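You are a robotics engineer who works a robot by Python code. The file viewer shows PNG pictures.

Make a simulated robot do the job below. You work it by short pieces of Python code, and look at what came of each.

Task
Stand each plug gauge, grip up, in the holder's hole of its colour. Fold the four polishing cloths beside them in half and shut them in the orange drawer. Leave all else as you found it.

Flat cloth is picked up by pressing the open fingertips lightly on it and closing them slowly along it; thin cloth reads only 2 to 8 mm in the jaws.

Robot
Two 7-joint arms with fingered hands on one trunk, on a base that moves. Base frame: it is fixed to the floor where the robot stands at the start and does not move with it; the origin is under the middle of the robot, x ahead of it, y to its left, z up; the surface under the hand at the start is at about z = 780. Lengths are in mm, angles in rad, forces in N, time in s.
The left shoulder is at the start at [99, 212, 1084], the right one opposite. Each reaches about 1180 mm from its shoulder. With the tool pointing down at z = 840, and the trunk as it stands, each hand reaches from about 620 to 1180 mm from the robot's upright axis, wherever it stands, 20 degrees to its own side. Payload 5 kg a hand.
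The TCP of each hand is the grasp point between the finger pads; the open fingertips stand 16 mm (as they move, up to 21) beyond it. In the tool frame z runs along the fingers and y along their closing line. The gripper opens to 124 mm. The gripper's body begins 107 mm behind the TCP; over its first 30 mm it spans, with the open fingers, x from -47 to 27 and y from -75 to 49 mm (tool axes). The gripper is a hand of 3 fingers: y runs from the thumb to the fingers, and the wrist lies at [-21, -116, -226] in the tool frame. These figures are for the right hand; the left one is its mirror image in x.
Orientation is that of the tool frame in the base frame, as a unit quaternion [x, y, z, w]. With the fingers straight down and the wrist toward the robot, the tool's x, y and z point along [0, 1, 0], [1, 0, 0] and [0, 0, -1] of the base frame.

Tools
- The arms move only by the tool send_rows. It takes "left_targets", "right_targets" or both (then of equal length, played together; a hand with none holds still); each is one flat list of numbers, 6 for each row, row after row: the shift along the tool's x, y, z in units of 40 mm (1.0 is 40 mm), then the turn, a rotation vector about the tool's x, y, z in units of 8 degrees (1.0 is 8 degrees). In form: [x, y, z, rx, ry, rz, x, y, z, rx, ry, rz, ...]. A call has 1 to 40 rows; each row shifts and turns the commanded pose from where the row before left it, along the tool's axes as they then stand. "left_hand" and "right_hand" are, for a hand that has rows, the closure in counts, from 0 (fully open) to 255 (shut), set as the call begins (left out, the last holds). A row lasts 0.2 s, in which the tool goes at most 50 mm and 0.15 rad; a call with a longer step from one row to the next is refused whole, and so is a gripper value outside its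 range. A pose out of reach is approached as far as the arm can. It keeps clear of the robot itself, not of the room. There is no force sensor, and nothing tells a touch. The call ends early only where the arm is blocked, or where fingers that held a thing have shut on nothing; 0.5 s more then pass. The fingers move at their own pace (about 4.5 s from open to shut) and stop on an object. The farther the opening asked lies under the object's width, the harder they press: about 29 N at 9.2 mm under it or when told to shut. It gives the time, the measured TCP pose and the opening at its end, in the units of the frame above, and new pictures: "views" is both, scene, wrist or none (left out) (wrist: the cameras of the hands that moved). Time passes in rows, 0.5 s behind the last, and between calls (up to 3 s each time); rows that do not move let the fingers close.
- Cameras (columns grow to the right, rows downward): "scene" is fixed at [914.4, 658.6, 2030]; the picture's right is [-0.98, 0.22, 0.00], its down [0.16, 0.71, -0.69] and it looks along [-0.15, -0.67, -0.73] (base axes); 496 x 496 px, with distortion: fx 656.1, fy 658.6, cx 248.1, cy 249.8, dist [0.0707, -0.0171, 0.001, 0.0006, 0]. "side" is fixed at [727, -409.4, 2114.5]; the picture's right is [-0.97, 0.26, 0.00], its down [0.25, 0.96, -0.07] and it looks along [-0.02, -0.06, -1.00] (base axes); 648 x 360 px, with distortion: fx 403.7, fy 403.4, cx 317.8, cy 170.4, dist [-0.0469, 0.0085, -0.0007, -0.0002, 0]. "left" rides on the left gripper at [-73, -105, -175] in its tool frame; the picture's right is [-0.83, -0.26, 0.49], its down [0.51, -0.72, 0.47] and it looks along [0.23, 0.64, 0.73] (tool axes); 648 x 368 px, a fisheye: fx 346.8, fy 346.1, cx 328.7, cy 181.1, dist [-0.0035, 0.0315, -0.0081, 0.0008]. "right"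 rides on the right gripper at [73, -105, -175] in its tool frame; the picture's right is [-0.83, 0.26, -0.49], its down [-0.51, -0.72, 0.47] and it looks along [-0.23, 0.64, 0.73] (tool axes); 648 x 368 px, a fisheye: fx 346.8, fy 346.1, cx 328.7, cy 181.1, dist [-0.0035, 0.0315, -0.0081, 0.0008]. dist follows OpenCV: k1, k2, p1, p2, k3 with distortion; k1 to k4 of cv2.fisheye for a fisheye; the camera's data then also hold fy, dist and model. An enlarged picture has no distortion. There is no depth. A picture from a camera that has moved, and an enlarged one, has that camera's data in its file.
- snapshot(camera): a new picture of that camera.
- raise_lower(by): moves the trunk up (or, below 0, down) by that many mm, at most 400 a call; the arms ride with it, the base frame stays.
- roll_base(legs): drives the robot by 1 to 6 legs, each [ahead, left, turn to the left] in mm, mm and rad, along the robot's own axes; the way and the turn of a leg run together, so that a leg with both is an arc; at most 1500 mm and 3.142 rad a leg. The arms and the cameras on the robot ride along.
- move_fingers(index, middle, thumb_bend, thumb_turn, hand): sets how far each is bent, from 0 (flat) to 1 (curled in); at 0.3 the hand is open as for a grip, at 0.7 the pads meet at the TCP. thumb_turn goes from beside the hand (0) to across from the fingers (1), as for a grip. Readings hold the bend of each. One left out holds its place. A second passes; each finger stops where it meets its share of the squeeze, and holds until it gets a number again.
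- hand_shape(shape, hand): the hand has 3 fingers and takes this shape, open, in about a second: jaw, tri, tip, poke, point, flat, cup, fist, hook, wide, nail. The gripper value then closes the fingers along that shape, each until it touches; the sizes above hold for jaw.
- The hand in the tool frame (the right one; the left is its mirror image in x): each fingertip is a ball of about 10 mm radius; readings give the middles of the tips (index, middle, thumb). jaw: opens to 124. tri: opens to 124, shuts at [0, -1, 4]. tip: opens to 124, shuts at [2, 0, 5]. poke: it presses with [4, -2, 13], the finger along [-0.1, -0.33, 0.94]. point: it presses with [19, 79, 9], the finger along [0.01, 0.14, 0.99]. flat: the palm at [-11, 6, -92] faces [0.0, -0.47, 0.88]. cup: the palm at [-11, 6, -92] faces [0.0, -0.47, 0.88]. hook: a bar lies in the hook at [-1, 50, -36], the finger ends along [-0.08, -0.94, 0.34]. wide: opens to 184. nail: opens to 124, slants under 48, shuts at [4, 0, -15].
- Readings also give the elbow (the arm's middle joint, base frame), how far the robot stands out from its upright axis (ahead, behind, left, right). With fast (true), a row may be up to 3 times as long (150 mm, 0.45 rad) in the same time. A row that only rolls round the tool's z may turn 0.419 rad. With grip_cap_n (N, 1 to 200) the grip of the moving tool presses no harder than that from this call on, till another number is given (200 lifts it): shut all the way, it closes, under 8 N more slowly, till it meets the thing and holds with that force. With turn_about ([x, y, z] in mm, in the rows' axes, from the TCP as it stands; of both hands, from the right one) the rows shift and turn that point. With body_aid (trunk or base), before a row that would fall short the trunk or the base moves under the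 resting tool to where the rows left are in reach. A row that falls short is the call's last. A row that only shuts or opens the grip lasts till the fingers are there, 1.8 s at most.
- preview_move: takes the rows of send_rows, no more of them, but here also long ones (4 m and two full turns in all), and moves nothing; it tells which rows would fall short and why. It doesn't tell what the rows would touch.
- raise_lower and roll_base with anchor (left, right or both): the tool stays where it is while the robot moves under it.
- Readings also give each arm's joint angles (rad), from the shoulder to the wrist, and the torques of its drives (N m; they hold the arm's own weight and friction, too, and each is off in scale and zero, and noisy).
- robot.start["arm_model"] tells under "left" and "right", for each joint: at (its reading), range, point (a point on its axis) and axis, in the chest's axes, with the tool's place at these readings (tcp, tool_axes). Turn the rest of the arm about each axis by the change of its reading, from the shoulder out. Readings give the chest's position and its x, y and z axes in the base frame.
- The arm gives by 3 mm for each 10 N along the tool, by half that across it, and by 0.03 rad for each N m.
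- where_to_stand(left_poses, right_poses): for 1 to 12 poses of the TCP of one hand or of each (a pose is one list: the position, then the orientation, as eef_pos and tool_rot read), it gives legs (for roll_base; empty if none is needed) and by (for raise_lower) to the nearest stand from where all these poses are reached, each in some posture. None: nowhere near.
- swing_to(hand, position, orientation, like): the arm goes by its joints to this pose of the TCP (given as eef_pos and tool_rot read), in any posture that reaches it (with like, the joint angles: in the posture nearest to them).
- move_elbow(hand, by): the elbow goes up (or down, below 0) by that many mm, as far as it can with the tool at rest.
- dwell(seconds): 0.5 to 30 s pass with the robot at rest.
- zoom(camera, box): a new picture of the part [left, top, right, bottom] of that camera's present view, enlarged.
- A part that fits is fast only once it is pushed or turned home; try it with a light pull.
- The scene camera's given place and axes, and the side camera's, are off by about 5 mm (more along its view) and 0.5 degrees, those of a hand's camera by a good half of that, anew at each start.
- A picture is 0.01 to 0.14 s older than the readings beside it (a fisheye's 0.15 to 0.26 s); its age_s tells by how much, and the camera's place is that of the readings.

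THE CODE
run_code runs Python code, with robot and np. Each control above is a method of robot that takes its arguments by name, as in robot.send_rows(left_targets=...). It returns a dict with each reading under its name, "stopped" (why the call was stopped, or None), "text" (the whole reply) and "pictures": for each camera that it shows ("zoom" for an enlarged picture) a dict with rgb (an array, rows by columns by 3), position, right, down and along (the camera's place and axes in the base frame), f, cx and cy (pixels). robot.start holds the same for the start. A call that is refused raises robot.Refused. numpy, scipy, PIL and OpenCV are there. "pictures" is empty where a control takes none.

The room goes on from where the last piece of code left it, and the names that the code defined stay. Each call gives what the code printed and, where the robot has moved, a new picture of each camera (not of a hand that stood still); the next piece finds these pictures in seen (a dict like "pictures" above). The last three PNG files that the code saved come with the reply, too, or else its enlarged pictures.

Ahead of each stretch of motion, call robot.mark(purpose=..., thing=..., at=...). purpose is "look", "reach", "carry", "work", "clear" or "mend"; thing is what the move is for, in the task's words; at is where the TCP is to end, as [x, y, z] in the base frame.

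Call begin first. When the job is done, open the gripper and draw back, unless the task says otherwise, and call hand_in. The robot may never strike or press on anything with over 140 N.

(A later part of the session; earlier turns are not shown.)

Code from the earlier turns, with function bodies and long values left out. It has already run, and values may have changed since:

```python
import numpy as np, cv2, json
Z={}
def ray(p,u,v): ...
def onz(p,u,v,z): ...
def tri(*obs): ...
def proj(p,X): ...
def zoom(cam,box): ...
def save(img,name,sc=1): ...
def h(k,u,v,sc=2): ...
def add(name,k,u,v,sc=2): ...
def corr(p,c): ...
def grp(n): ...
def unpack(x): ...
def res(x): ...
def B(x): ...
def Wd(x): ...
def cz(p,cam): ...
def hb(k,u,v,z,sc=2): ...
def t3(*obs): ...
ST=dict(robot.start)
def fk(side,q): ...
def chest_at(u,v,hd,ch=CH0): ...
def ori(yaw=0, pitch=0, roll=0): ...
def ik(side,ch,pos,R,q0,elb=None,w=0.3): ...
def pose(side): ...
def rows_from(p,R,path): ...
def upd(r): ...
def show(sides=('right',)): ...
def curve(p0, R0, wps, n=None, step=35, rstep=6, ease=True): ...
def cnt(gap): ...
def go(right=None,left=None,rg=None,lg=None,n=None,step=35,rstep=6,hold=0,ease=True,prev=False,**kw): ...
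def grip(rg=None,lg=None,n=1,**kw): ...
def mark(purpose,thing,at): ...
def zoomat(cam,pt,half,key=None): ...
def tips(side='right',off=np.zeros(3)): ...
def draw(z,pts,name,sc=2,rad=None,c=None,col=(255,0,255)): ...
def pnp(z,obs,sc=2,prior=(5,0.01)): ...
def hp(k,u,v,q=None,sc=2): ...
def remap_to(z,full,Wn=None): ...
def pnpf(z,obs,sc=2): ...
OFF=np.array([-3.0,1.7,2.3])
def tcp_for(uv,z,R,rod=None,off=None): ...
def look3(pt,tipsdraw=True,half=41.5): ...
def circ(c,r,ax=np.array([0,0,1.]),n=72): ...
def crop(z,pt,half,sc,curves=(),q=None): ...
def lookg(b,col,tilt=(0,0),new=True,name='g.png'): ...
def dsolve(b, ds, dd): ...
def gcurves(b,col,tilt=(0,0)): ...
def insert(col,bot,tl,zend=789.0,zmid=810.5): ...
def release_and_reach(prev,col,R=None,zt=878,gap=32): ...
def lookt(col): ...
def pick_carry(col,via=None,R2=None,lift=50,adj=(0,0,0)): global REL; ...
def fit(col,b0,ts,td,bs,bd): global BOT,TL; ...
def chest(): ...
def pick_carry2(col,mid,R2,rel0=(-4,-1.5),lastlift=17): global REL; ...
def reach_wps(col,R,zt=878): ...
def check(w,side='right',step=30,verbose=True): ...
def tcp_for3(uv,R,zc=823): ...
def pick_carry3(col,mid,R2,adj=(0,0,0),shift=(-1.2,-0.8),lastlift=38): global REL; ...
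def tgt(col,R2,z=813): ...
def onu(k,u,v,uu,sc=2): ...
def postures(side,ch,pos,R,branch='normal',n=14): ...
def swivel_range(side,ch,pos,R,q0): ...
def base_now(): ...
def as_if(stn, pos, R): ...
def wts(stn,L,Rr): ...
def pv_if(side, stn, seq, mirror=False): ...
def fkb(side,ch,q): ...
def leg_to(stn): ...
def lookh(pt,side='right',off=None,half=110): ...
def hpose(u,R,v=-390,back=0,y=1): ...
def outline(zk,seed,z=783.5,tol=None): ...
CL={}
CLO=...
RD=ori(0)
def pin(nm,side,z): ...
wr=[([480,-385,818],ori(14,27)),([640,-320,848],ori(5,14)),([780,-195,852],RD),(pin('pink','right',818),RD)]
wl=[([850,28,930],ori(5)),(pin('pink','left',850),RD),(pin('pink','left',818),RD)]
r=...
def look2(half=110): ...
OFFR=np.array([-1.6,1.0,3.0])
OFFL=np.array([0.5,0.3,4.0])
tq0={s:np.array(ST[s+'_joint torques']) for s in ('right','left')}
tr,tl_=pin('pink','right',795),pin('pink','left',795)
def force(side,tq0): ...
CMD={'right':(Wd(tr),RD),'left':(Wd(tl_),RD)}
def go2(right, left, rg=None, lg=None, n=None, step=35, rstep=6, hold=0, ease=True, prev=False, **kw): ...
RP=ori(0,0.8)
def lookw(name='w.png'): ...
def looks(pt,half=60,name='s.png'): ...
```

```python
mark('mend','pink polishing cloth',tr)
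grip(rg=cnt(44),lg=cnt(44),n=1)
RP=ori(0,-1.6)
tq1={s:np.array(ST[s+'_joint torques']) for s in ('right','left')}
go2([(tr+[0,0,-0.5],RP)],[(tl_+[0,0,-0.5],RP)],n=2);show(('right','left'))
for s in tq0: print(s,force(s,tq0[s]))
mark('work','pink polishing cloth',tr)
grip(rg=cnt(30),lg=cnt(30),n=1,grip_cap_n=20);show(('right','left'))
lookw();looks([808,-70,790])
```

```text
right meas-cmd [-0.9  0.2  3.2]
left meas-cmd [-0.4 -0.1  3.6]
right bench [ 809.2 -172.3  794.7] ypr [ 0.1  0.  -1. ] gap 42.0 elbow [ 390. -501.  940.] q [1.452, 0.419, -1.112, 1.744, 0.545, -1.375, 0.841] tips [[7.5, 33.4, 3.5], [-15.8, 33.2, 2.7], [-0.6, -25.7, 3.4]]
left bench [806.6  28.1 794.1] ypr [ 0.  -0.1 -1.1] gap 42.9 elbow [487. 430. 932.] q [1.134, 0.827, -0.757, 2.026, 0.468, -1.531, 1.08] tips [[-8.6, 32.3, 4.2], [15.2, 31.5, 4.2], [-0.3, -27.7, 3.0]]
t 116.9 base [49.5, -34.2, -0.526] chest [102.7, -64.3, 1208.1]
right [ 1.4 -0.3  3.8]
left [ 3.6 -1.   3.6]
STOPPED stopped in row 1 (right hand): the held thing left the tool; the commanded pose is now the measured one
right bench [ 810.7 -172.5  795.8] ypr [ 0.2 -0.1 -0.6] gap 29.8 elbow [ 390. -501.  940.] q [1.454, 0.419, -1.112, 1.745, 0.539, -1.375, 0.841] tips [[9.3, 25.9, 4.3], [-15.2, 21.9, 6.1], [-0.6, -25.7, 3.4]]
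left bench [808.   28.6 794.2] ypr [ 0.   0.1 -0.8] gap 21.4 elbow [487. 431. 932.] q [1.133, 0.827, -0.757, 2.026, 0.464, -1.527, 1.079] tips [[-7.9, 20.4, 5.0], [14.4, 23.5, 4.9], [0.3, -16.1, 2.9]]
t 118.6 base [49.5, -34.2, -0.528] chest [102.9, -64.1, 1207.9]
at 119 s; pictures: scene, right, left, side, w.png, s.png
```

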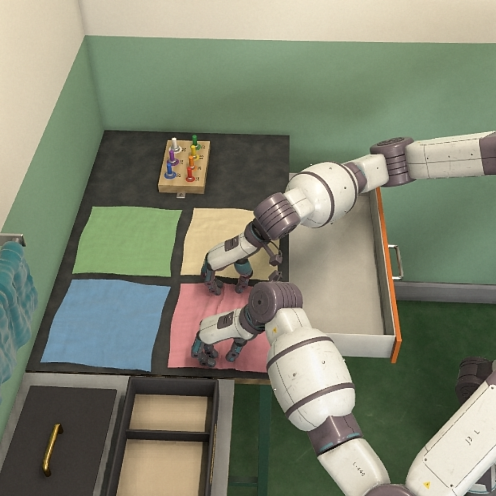

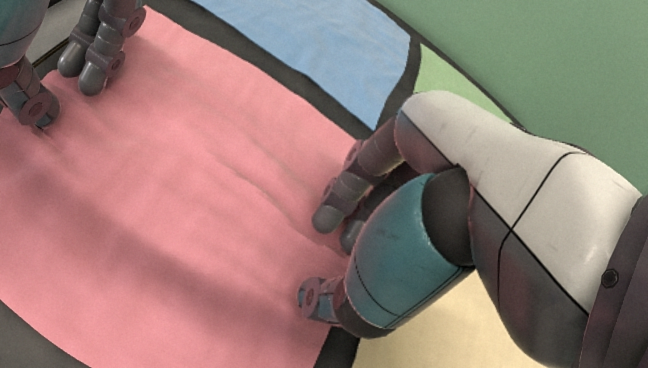

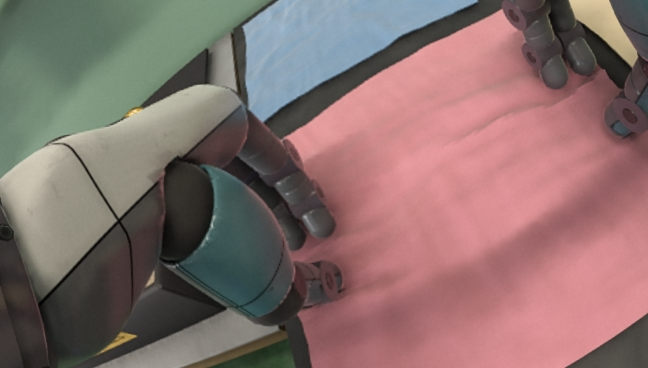

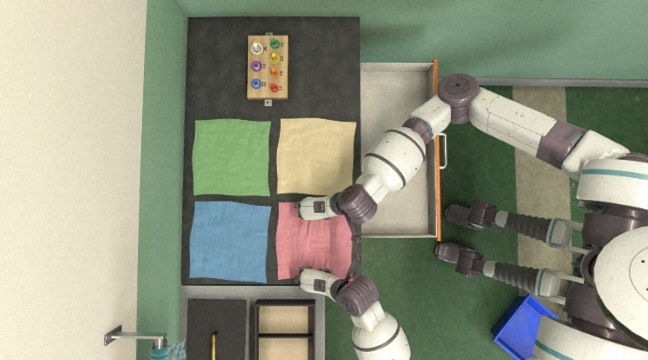

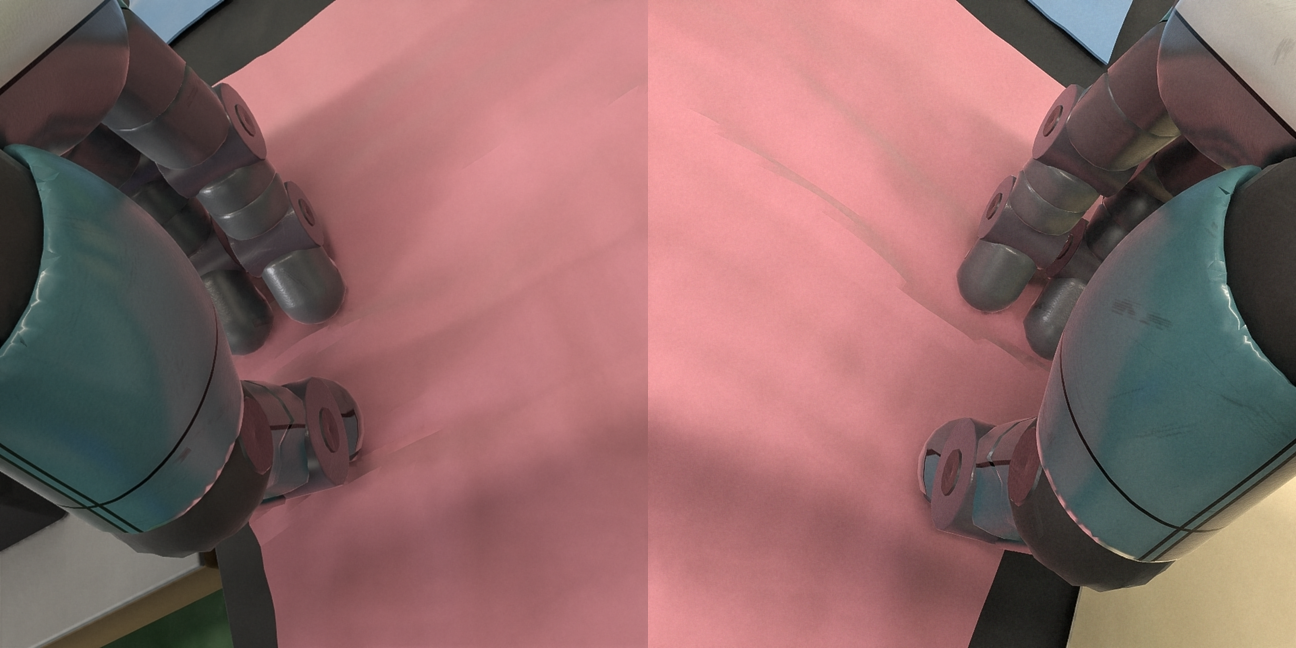

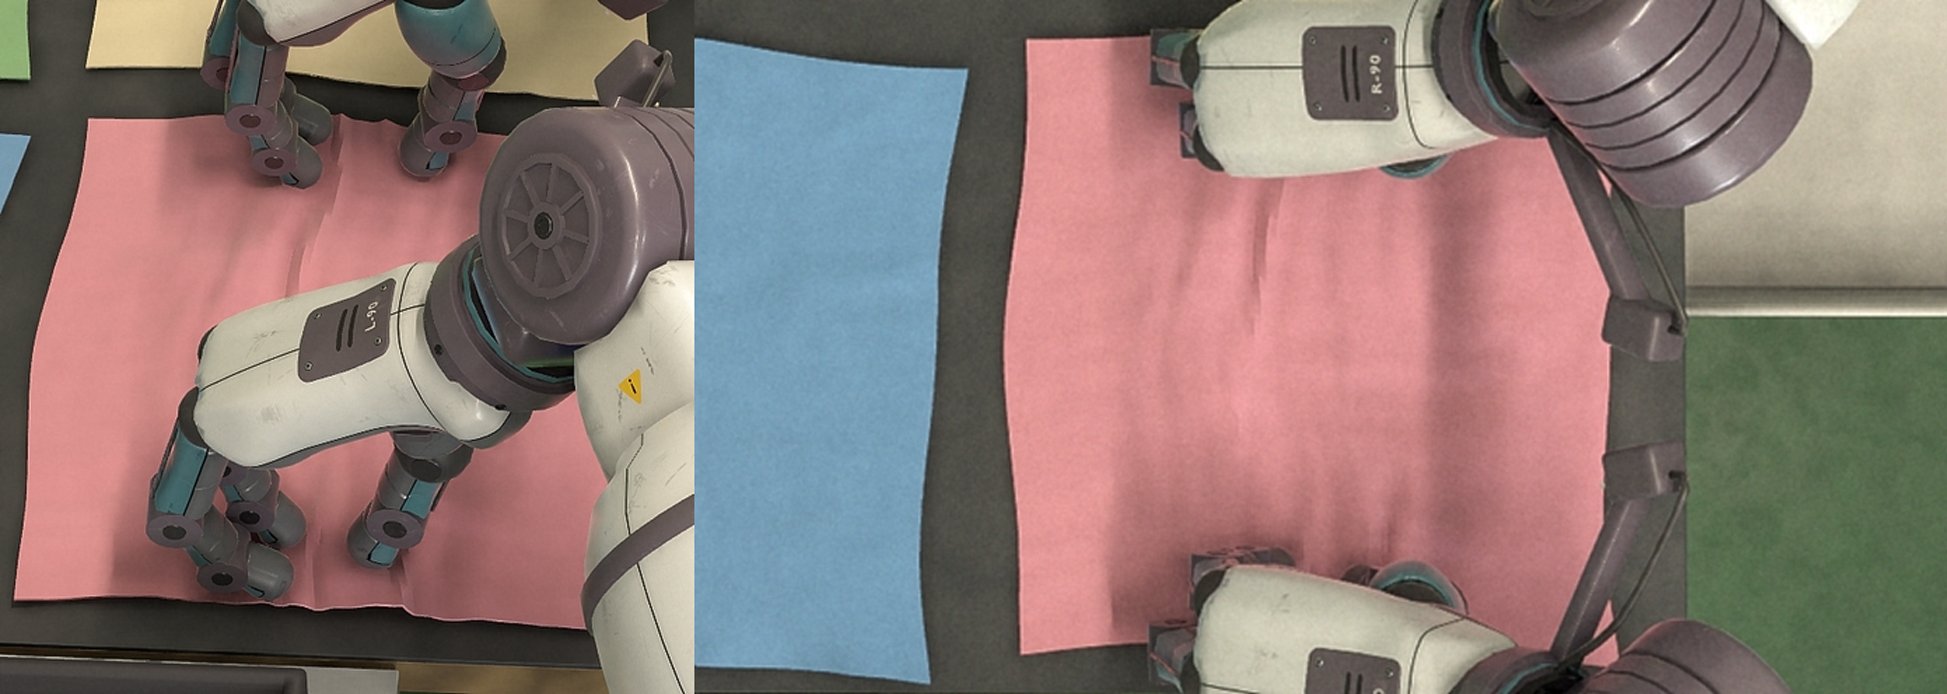

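```python
print(ST['text'][:300])
look2(110)
Z['e1']=zoom('side',[255,190,375,295]);Z['e1']['cam']='side'
q=cz(Z['e1'],'side')
o=CL['pink'];save(crop(Z['e1'],[806,-70,783.5],170,3,[(o[::4],(0,255,255))]),'e.png')
```

```text
time: 118.6
left_eef_pos: [787.9, -181.5, 794.2]
left_tool_rot: [0.793, 0.609, -0.004, -0.006]
left_finger_gap: 21.4
left_shape: jaw
left_bend: [0.64, 0.62, 0.65, 1.0]
left_fingertips: [[-7.9, 20.4, 5.0], [14.4, 23.5, 4.9], [0.3, -16.1, 2.9]]
left_joint angles: [1.133, 0.827, -0.757, 2.026, 0.464, -
at 119 s; pictures: p_right.png, p_left.png, e.png
```

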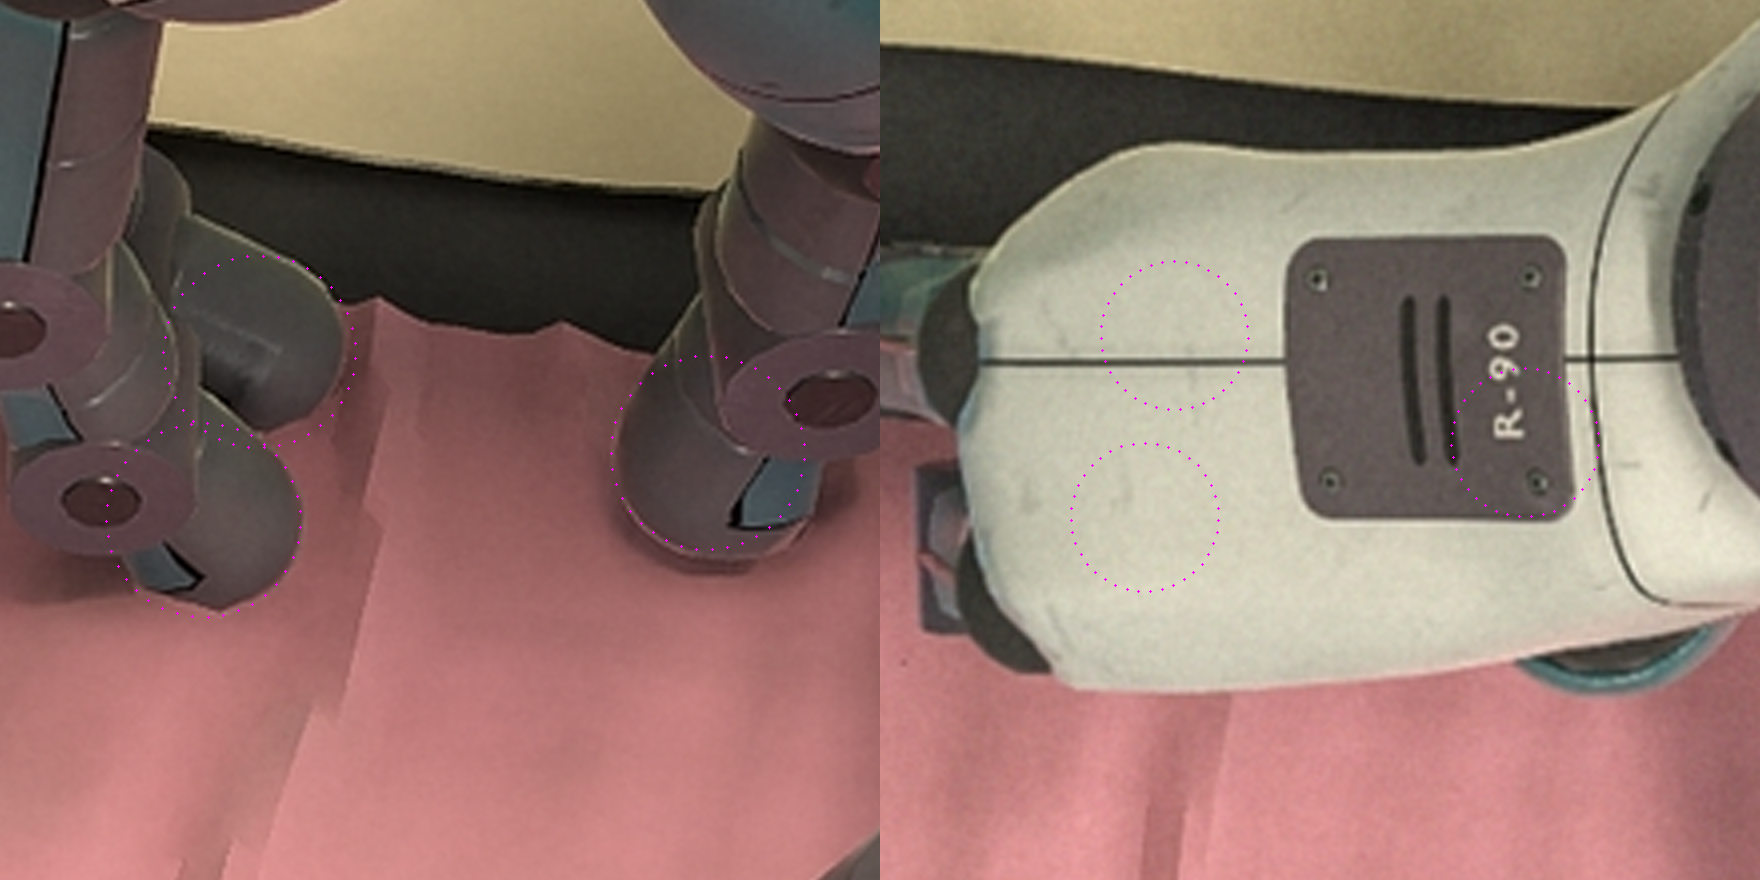

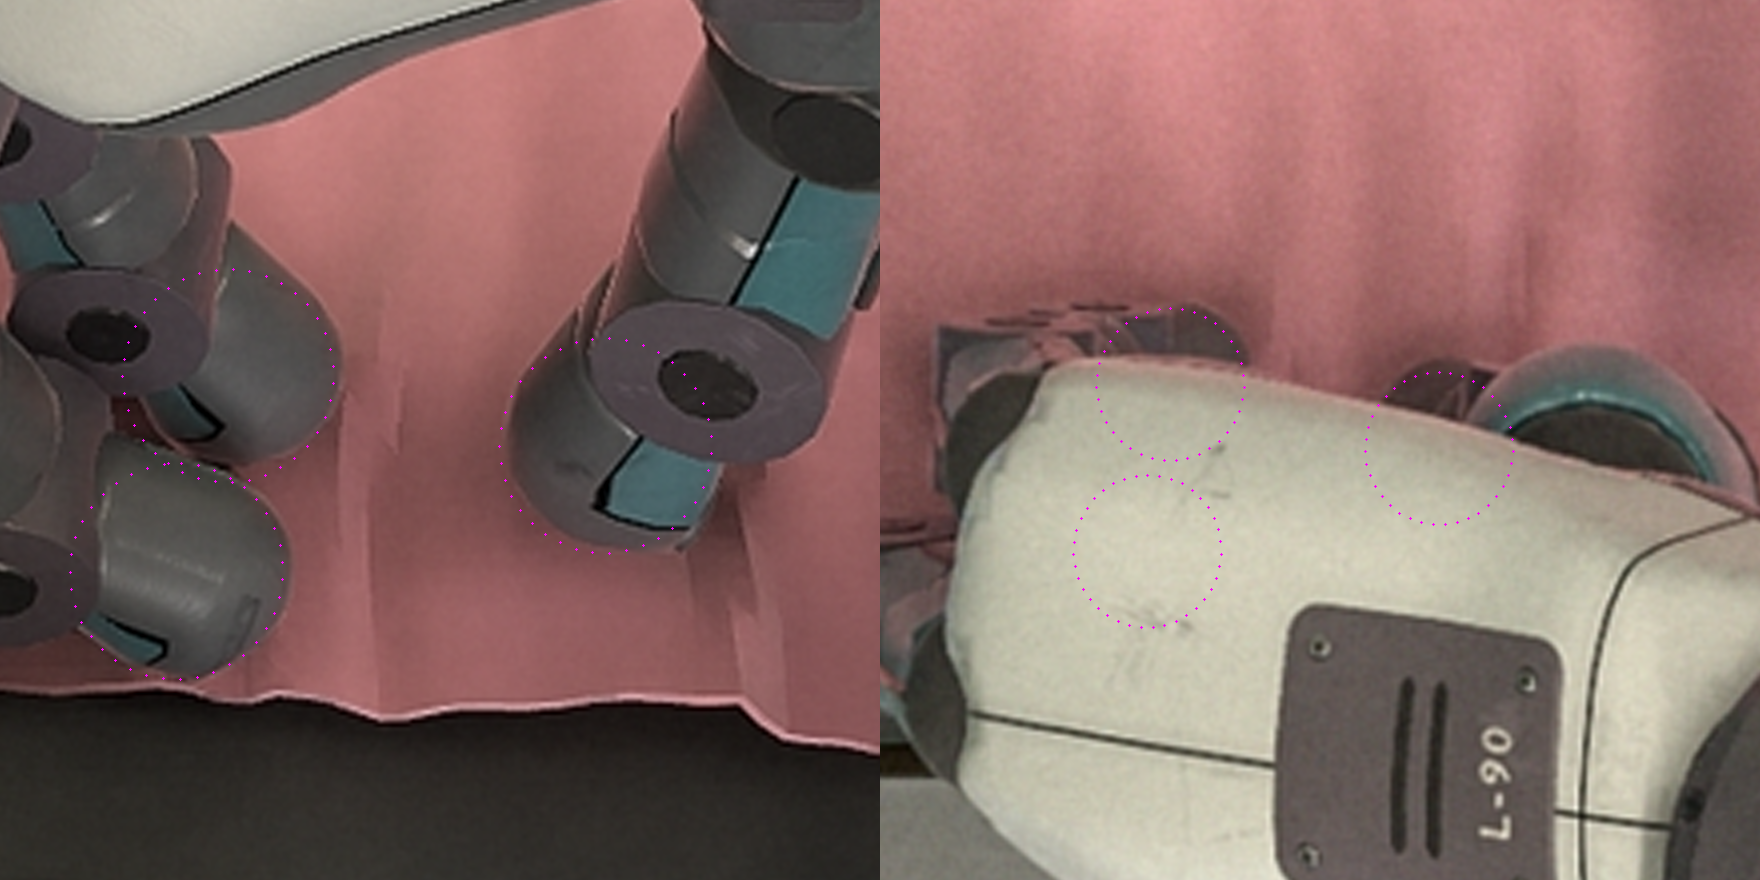

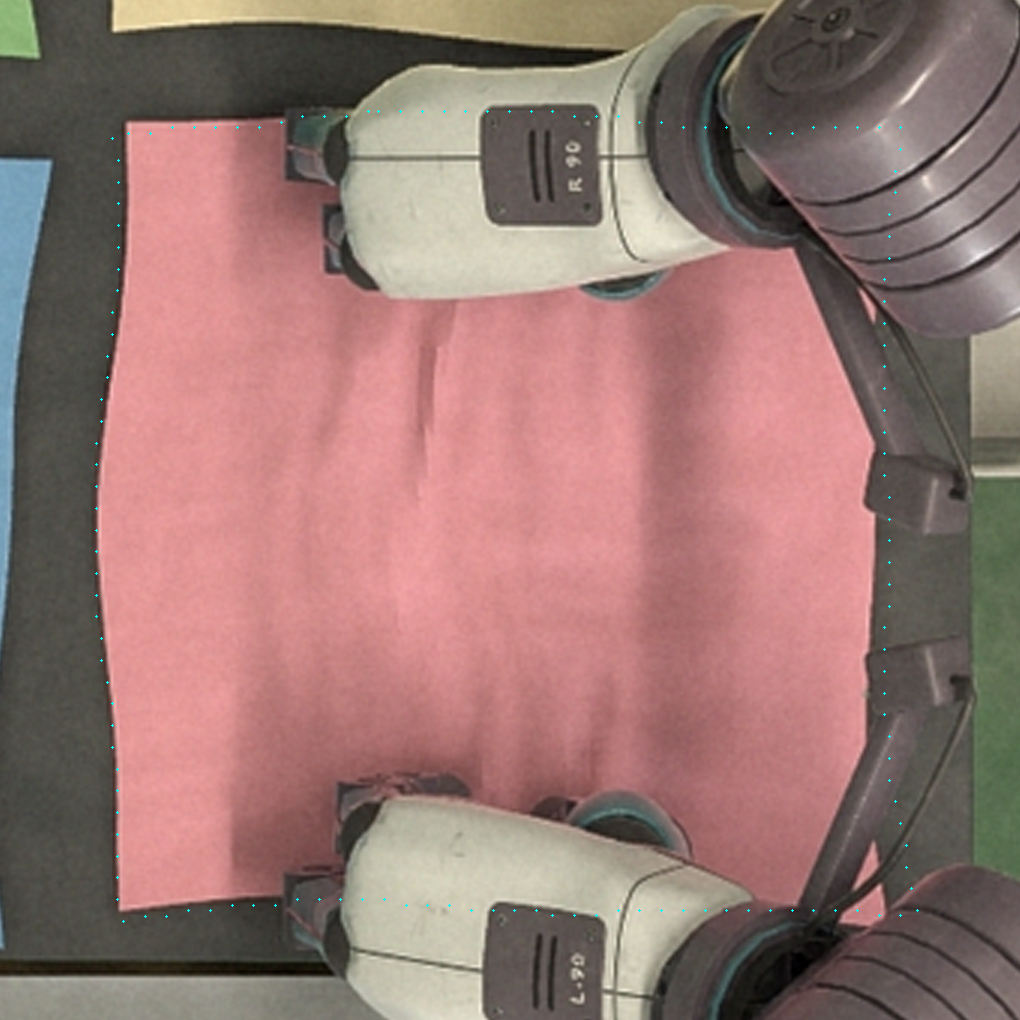

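```python
print([l for l in ST['text'].split('\n') if 'stop' in l])
def resync(sides=('right','left')):
    for s in sides: CMD[s]=pose(s)
resync()
pr,pl=B(CMD['right'][0]),B(CMD['left'][0])
go2([(pr+[0,0,-3],ori(0,-1.4))],[(pl+[0,0,-2.5],ori(0,-1.4))],n=1);show(('right','left'))
r=grip(rg=255,lg=255,n=4,grip_cap_n=25);show(('right','left'))
lookw();look2(110)
```

```text
['stopped in row 1 (right hand): the held thing left the tool; the commanded pose is now the measured one']
right meas-cmd [0.4 0.1 2.9]
left meas-cmd [0.9 0.1 2.5]
right bench [ 811.  -172.4  795.7] ypr [ 0.  -0.  -1.3] gap 32.2 elbow [ 392. -500.  941.] q [1.456, 0.415, -1.11, 1.738, 0.548, -1.381, 0.838] tips [[8.8, 24.8, 5.0], [-15.4, 25.4, 5.1], [-0.6, -25.7, 3.4]]
left bench [808.9  28.7 794.2] ypr [ 0.  -0.1 -1.4] gap 22.6 elbow [487. 429. 932.] q [1.134, 0.826, -0.756, 2.019, 0.473, -1.529, 1.073] tips [[-7.5, 19.5, 3.8], [15.6, 21.6, 3.9], [0.1, -17.6, 3.2]]
t 119.3 base [49.5, -34.2, -0.526] chest [102.6, -64.1, 1208.0]
right bench [ 810.9 -173.1  794.8] ypr [ 0.   0.1 -1.4] gap 0.0 elbow [ 390. -500.  940.] q [1.454, 0.415, -1.11, 1.737, 0.55, -1.379, 0.84] tips [[9.1, 17.8, 4.1], [-14.8, -4.7, 1.4], [1.6, 6.2, 0.7]]
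left bench [807.9  28.2 793.2] ypr [ 0.  -0.3 -1.4] gap 3.6 elbow [487. 430. 931.] q [1.133, 0.826, -0.754, 2.021, 0.475, -1.527, 1.077] tips [[-7.3, 11.3, 3.7], [15.2, 7.6, 2.1], [0.0, -1.6, 0.0]]
t 122.2 base [49.5, -34.3, -0.528] chest [102.7, -64.3, 1208.0]
at 122 s; pictures: scene, right, left, side, w.png, p_right.png, p_left.png
```

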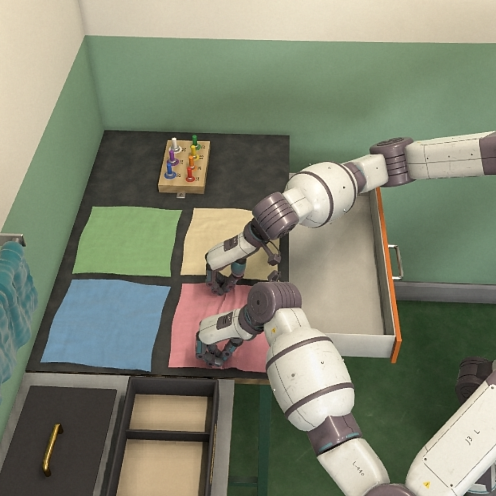

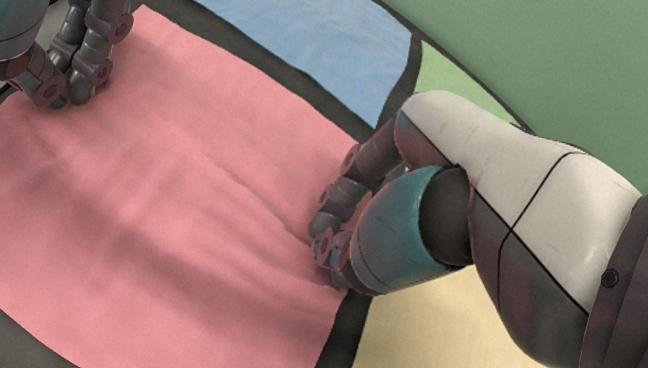

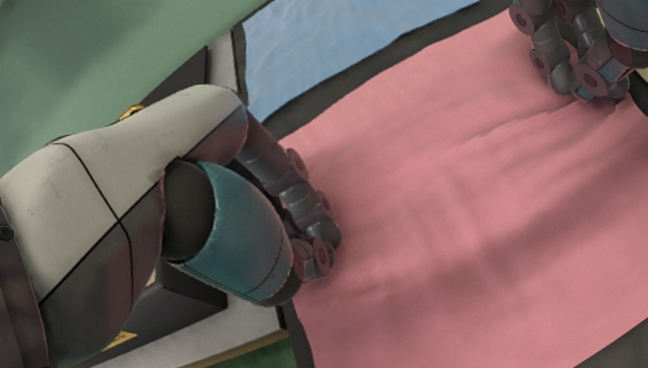

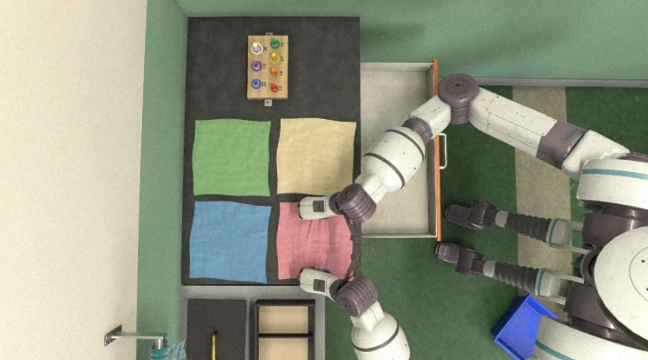

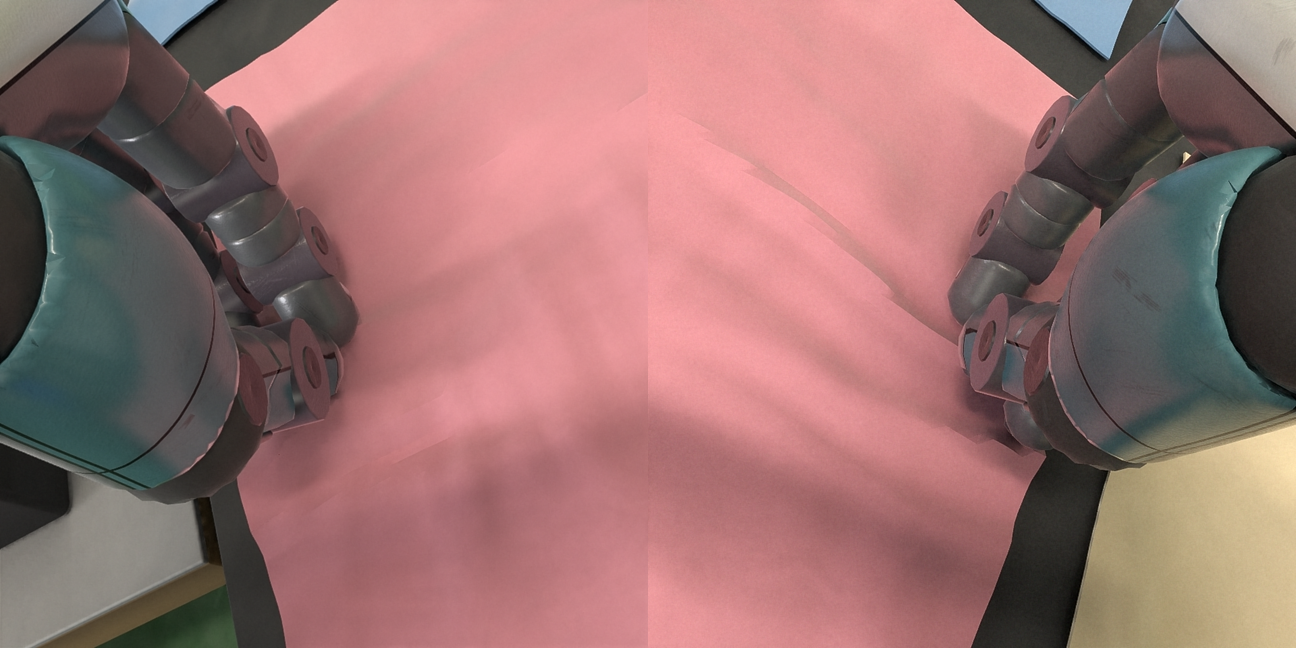

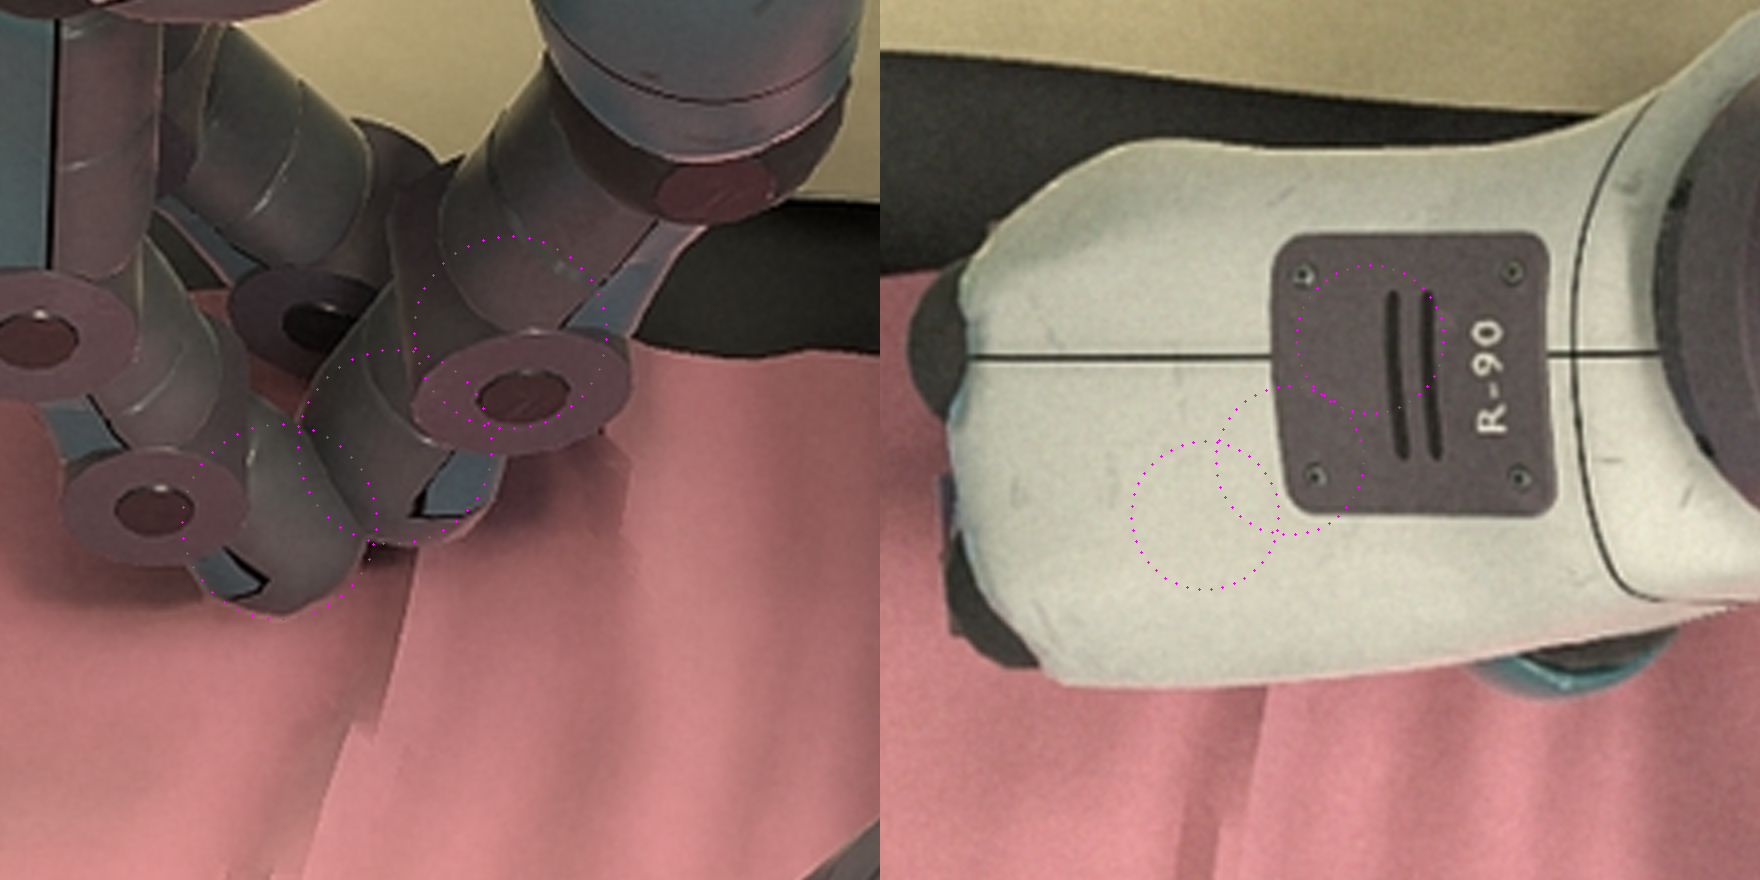

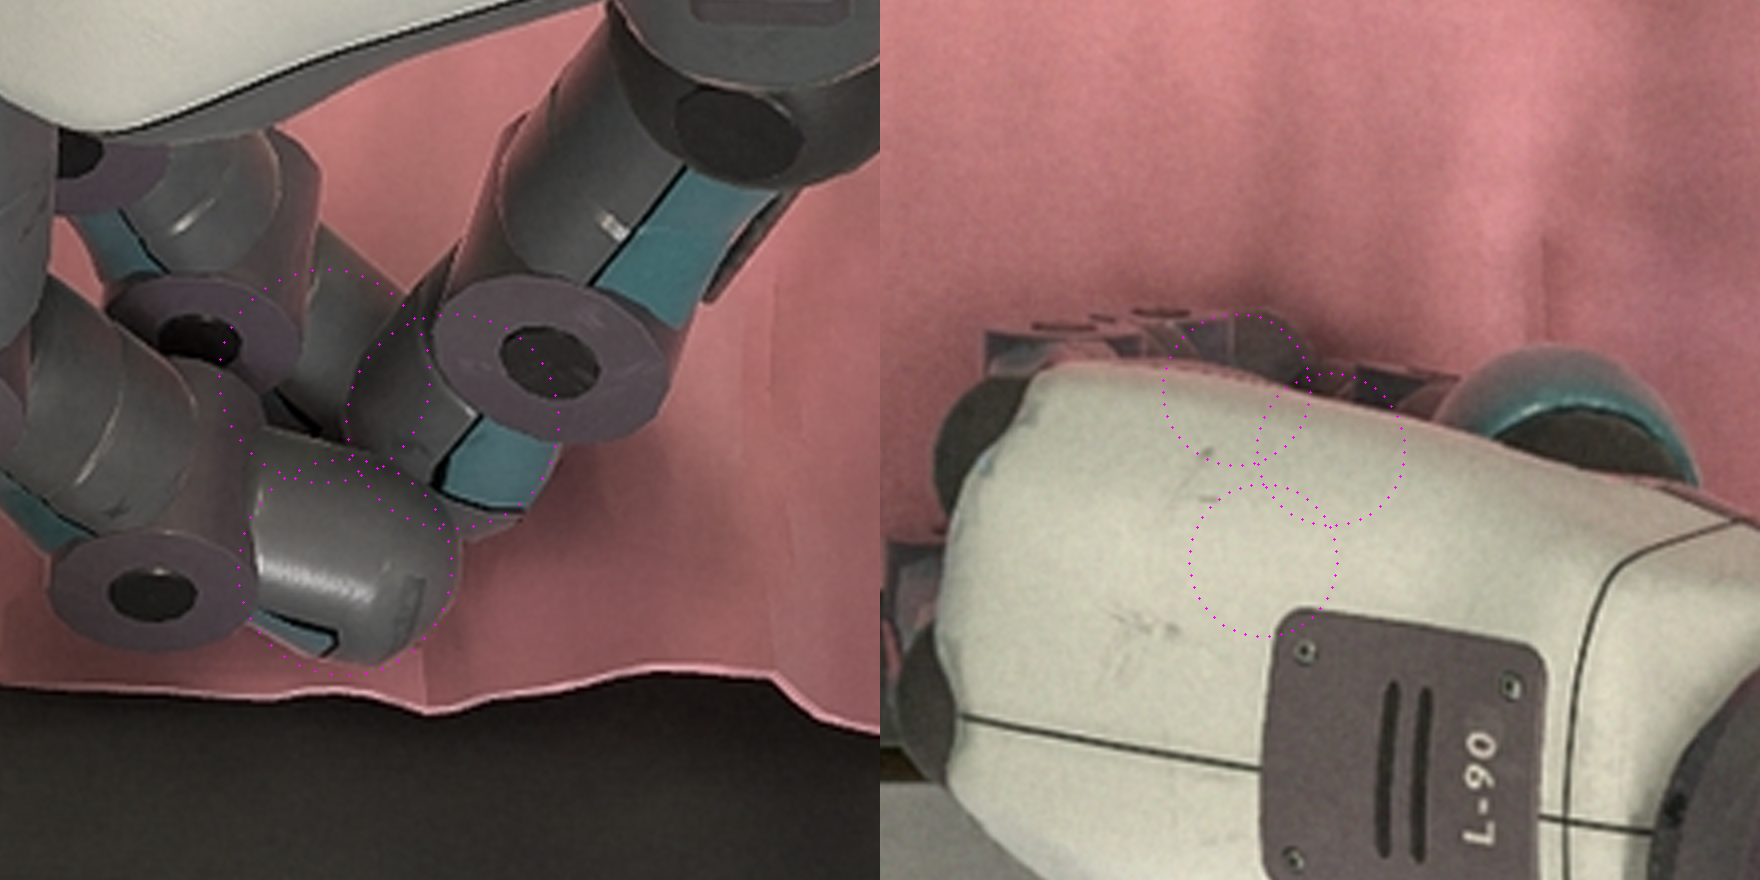

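```python
pr,pl=B(CMD['right'][0]),B(CMD['left'][0])
go2([(pr+[0,0,26],ori(0,-1.4))],[(pl+[0,0,26],ori(0,-1.4))],n=4);show(('right','left'))
lookw();looks([808,-70,790])
```

```text
STOPPED stopped in row 4 (left hand): the held thing left the tool; the commanded pose is now the measured one
right meas-cmd [ 0.1 -0.2 -1.4]
left meas-cmd [-0.1 -0.  -1.2]
right bench [ 810.7 -172.7  817.4] ypr [ 0.  -0.1 -1.8] gap 3.2 elbow [ 398. -500.  949.] q [1.477, 0.412, -1.093, 1.752, 0.576, -1.421, 0.831] tips [[9.4, 20.1, 5.3], [-15.0, 0.2, 1.5], [1.6, 2.2, -0.4]]
left bench [807.9  28.6 816.5] ypr [ 0.  -0.1 -1.7] gap 0.0 elbow [494. 427. 937.] q [1.159, 0.826, -0.737, 2.039, 0.504, -1.573, 1.065] tips [[-8.5, 7.8, 4.9], [16.0, 4.6, 3.7], [0.1, -4.6, 2.4]]
t 123.6 base [49.5, -34.2, -0.528] chest [103.8, -64.4, 1207.7]
at 124 s; pictures: scene, right, left, side, w.png, s.png
```

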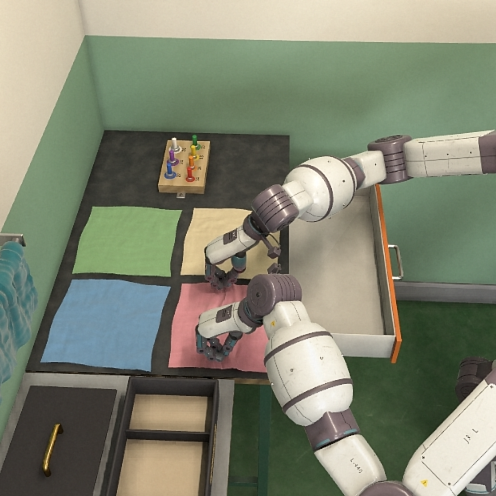

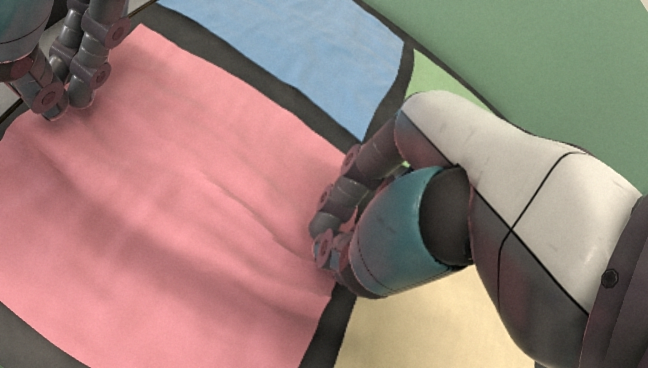

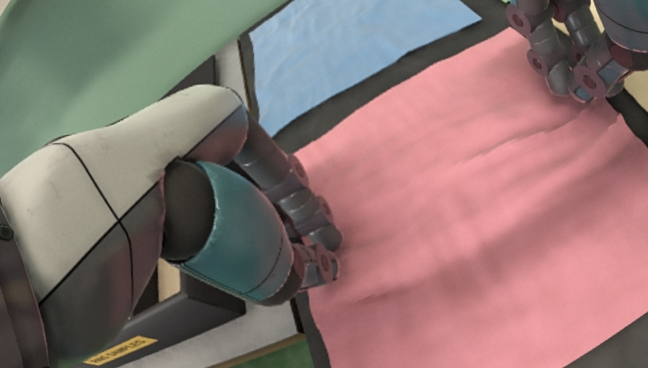

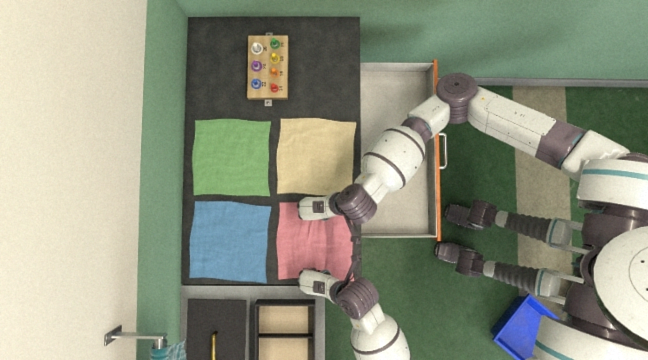

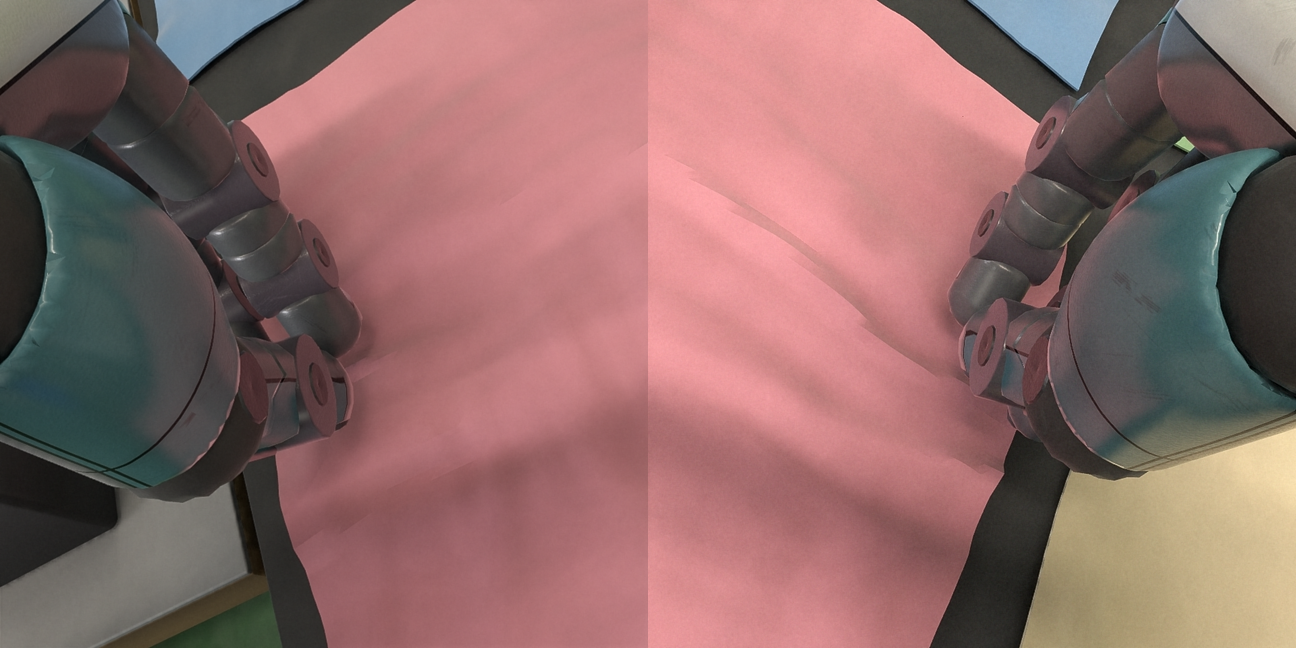

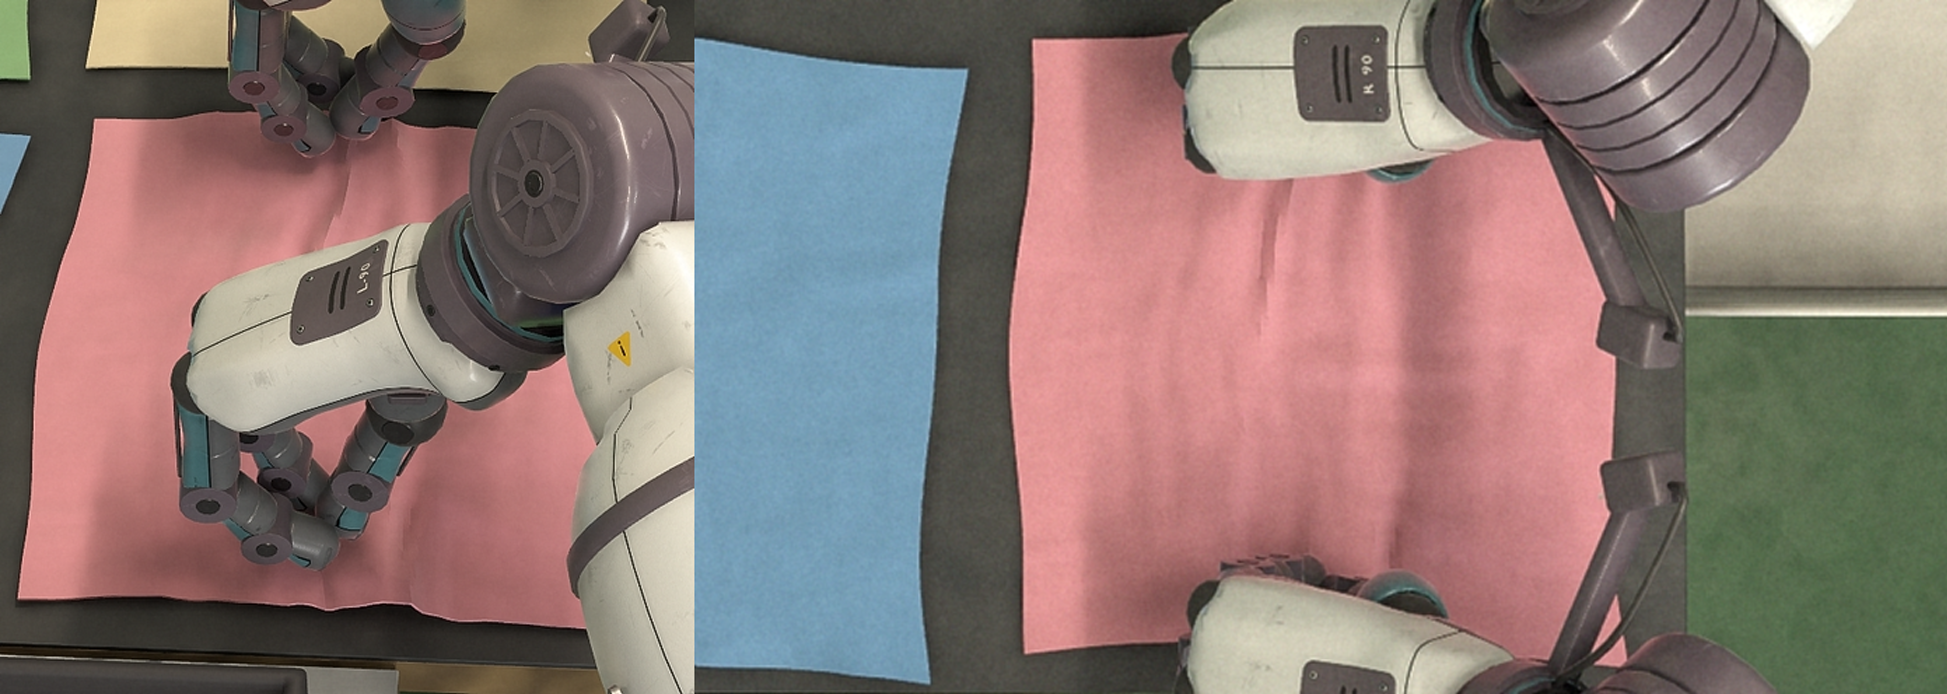

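```python
resync()
def tipsrep():
    for s in ('right','left'): print('  ',s,'z',round(B(pose(s)[0])[2],1),'gap',ST[s+'_finger_gap'],[ (t[1],t[2]) for t in ST[s+'_fingertips']])
pr=np.array([810.,-172.5,792.5]);pl=np.array([809.5,27,791.2]);RP=ori(0,-0.6)
mark('mend','pink polishing cloth',pr)
grip(rg=cnt(96),lg=cnt(96),n=1,grip_cap_n=200);tipsrep()
go2([(pr,RP)],[(pl,RP)],n=4);tipsrep()
mark('work','pink polishing cloth',pr)
for g_ in (80,64):
    r=grip(rg=cnt(g_),lg=cnt(g_),n=1);tipsrep()
    if r['stopped']: break
lookw();looks([808,-70,790])
```

```text
right z 817.4 gap 97.2 [(57.0, 4.7), (56.7, 5.3), (-59.8, 3.6)]
   left z 816.5 gap 94.4 [(56.6, 4.9), (56.5, 4.7), (-59.2, 3.1)]
right meas-cmd [-0.1  0.3  2.5]
left meas-cmd [0.1 0.3 2.2]
   right z 795.0 gap 97.9 [(57.0, 4.7), (58.2, 4.4), (-59.8, 3.6)]
   left z 793.4 gap 94.0 [(56.6, 4.9), (57.1, 4.3), (-59.2, 3.1)]
STOPPED stopped in row 1 (right hand): the held thing left the tool; the commanded pose is now the measured one
   right z 794.6 gap 85.3 [(59.8, 4.1), (56.7, 4.0), (-51.4, 3.0)]
   left z 793.8 gap 54.7 [(36.7, 4.8), (42.5, 4.8), (-31.8, 2.2)]
at 129 s; pictures: scene, right, left, side, w.png, s.png
```

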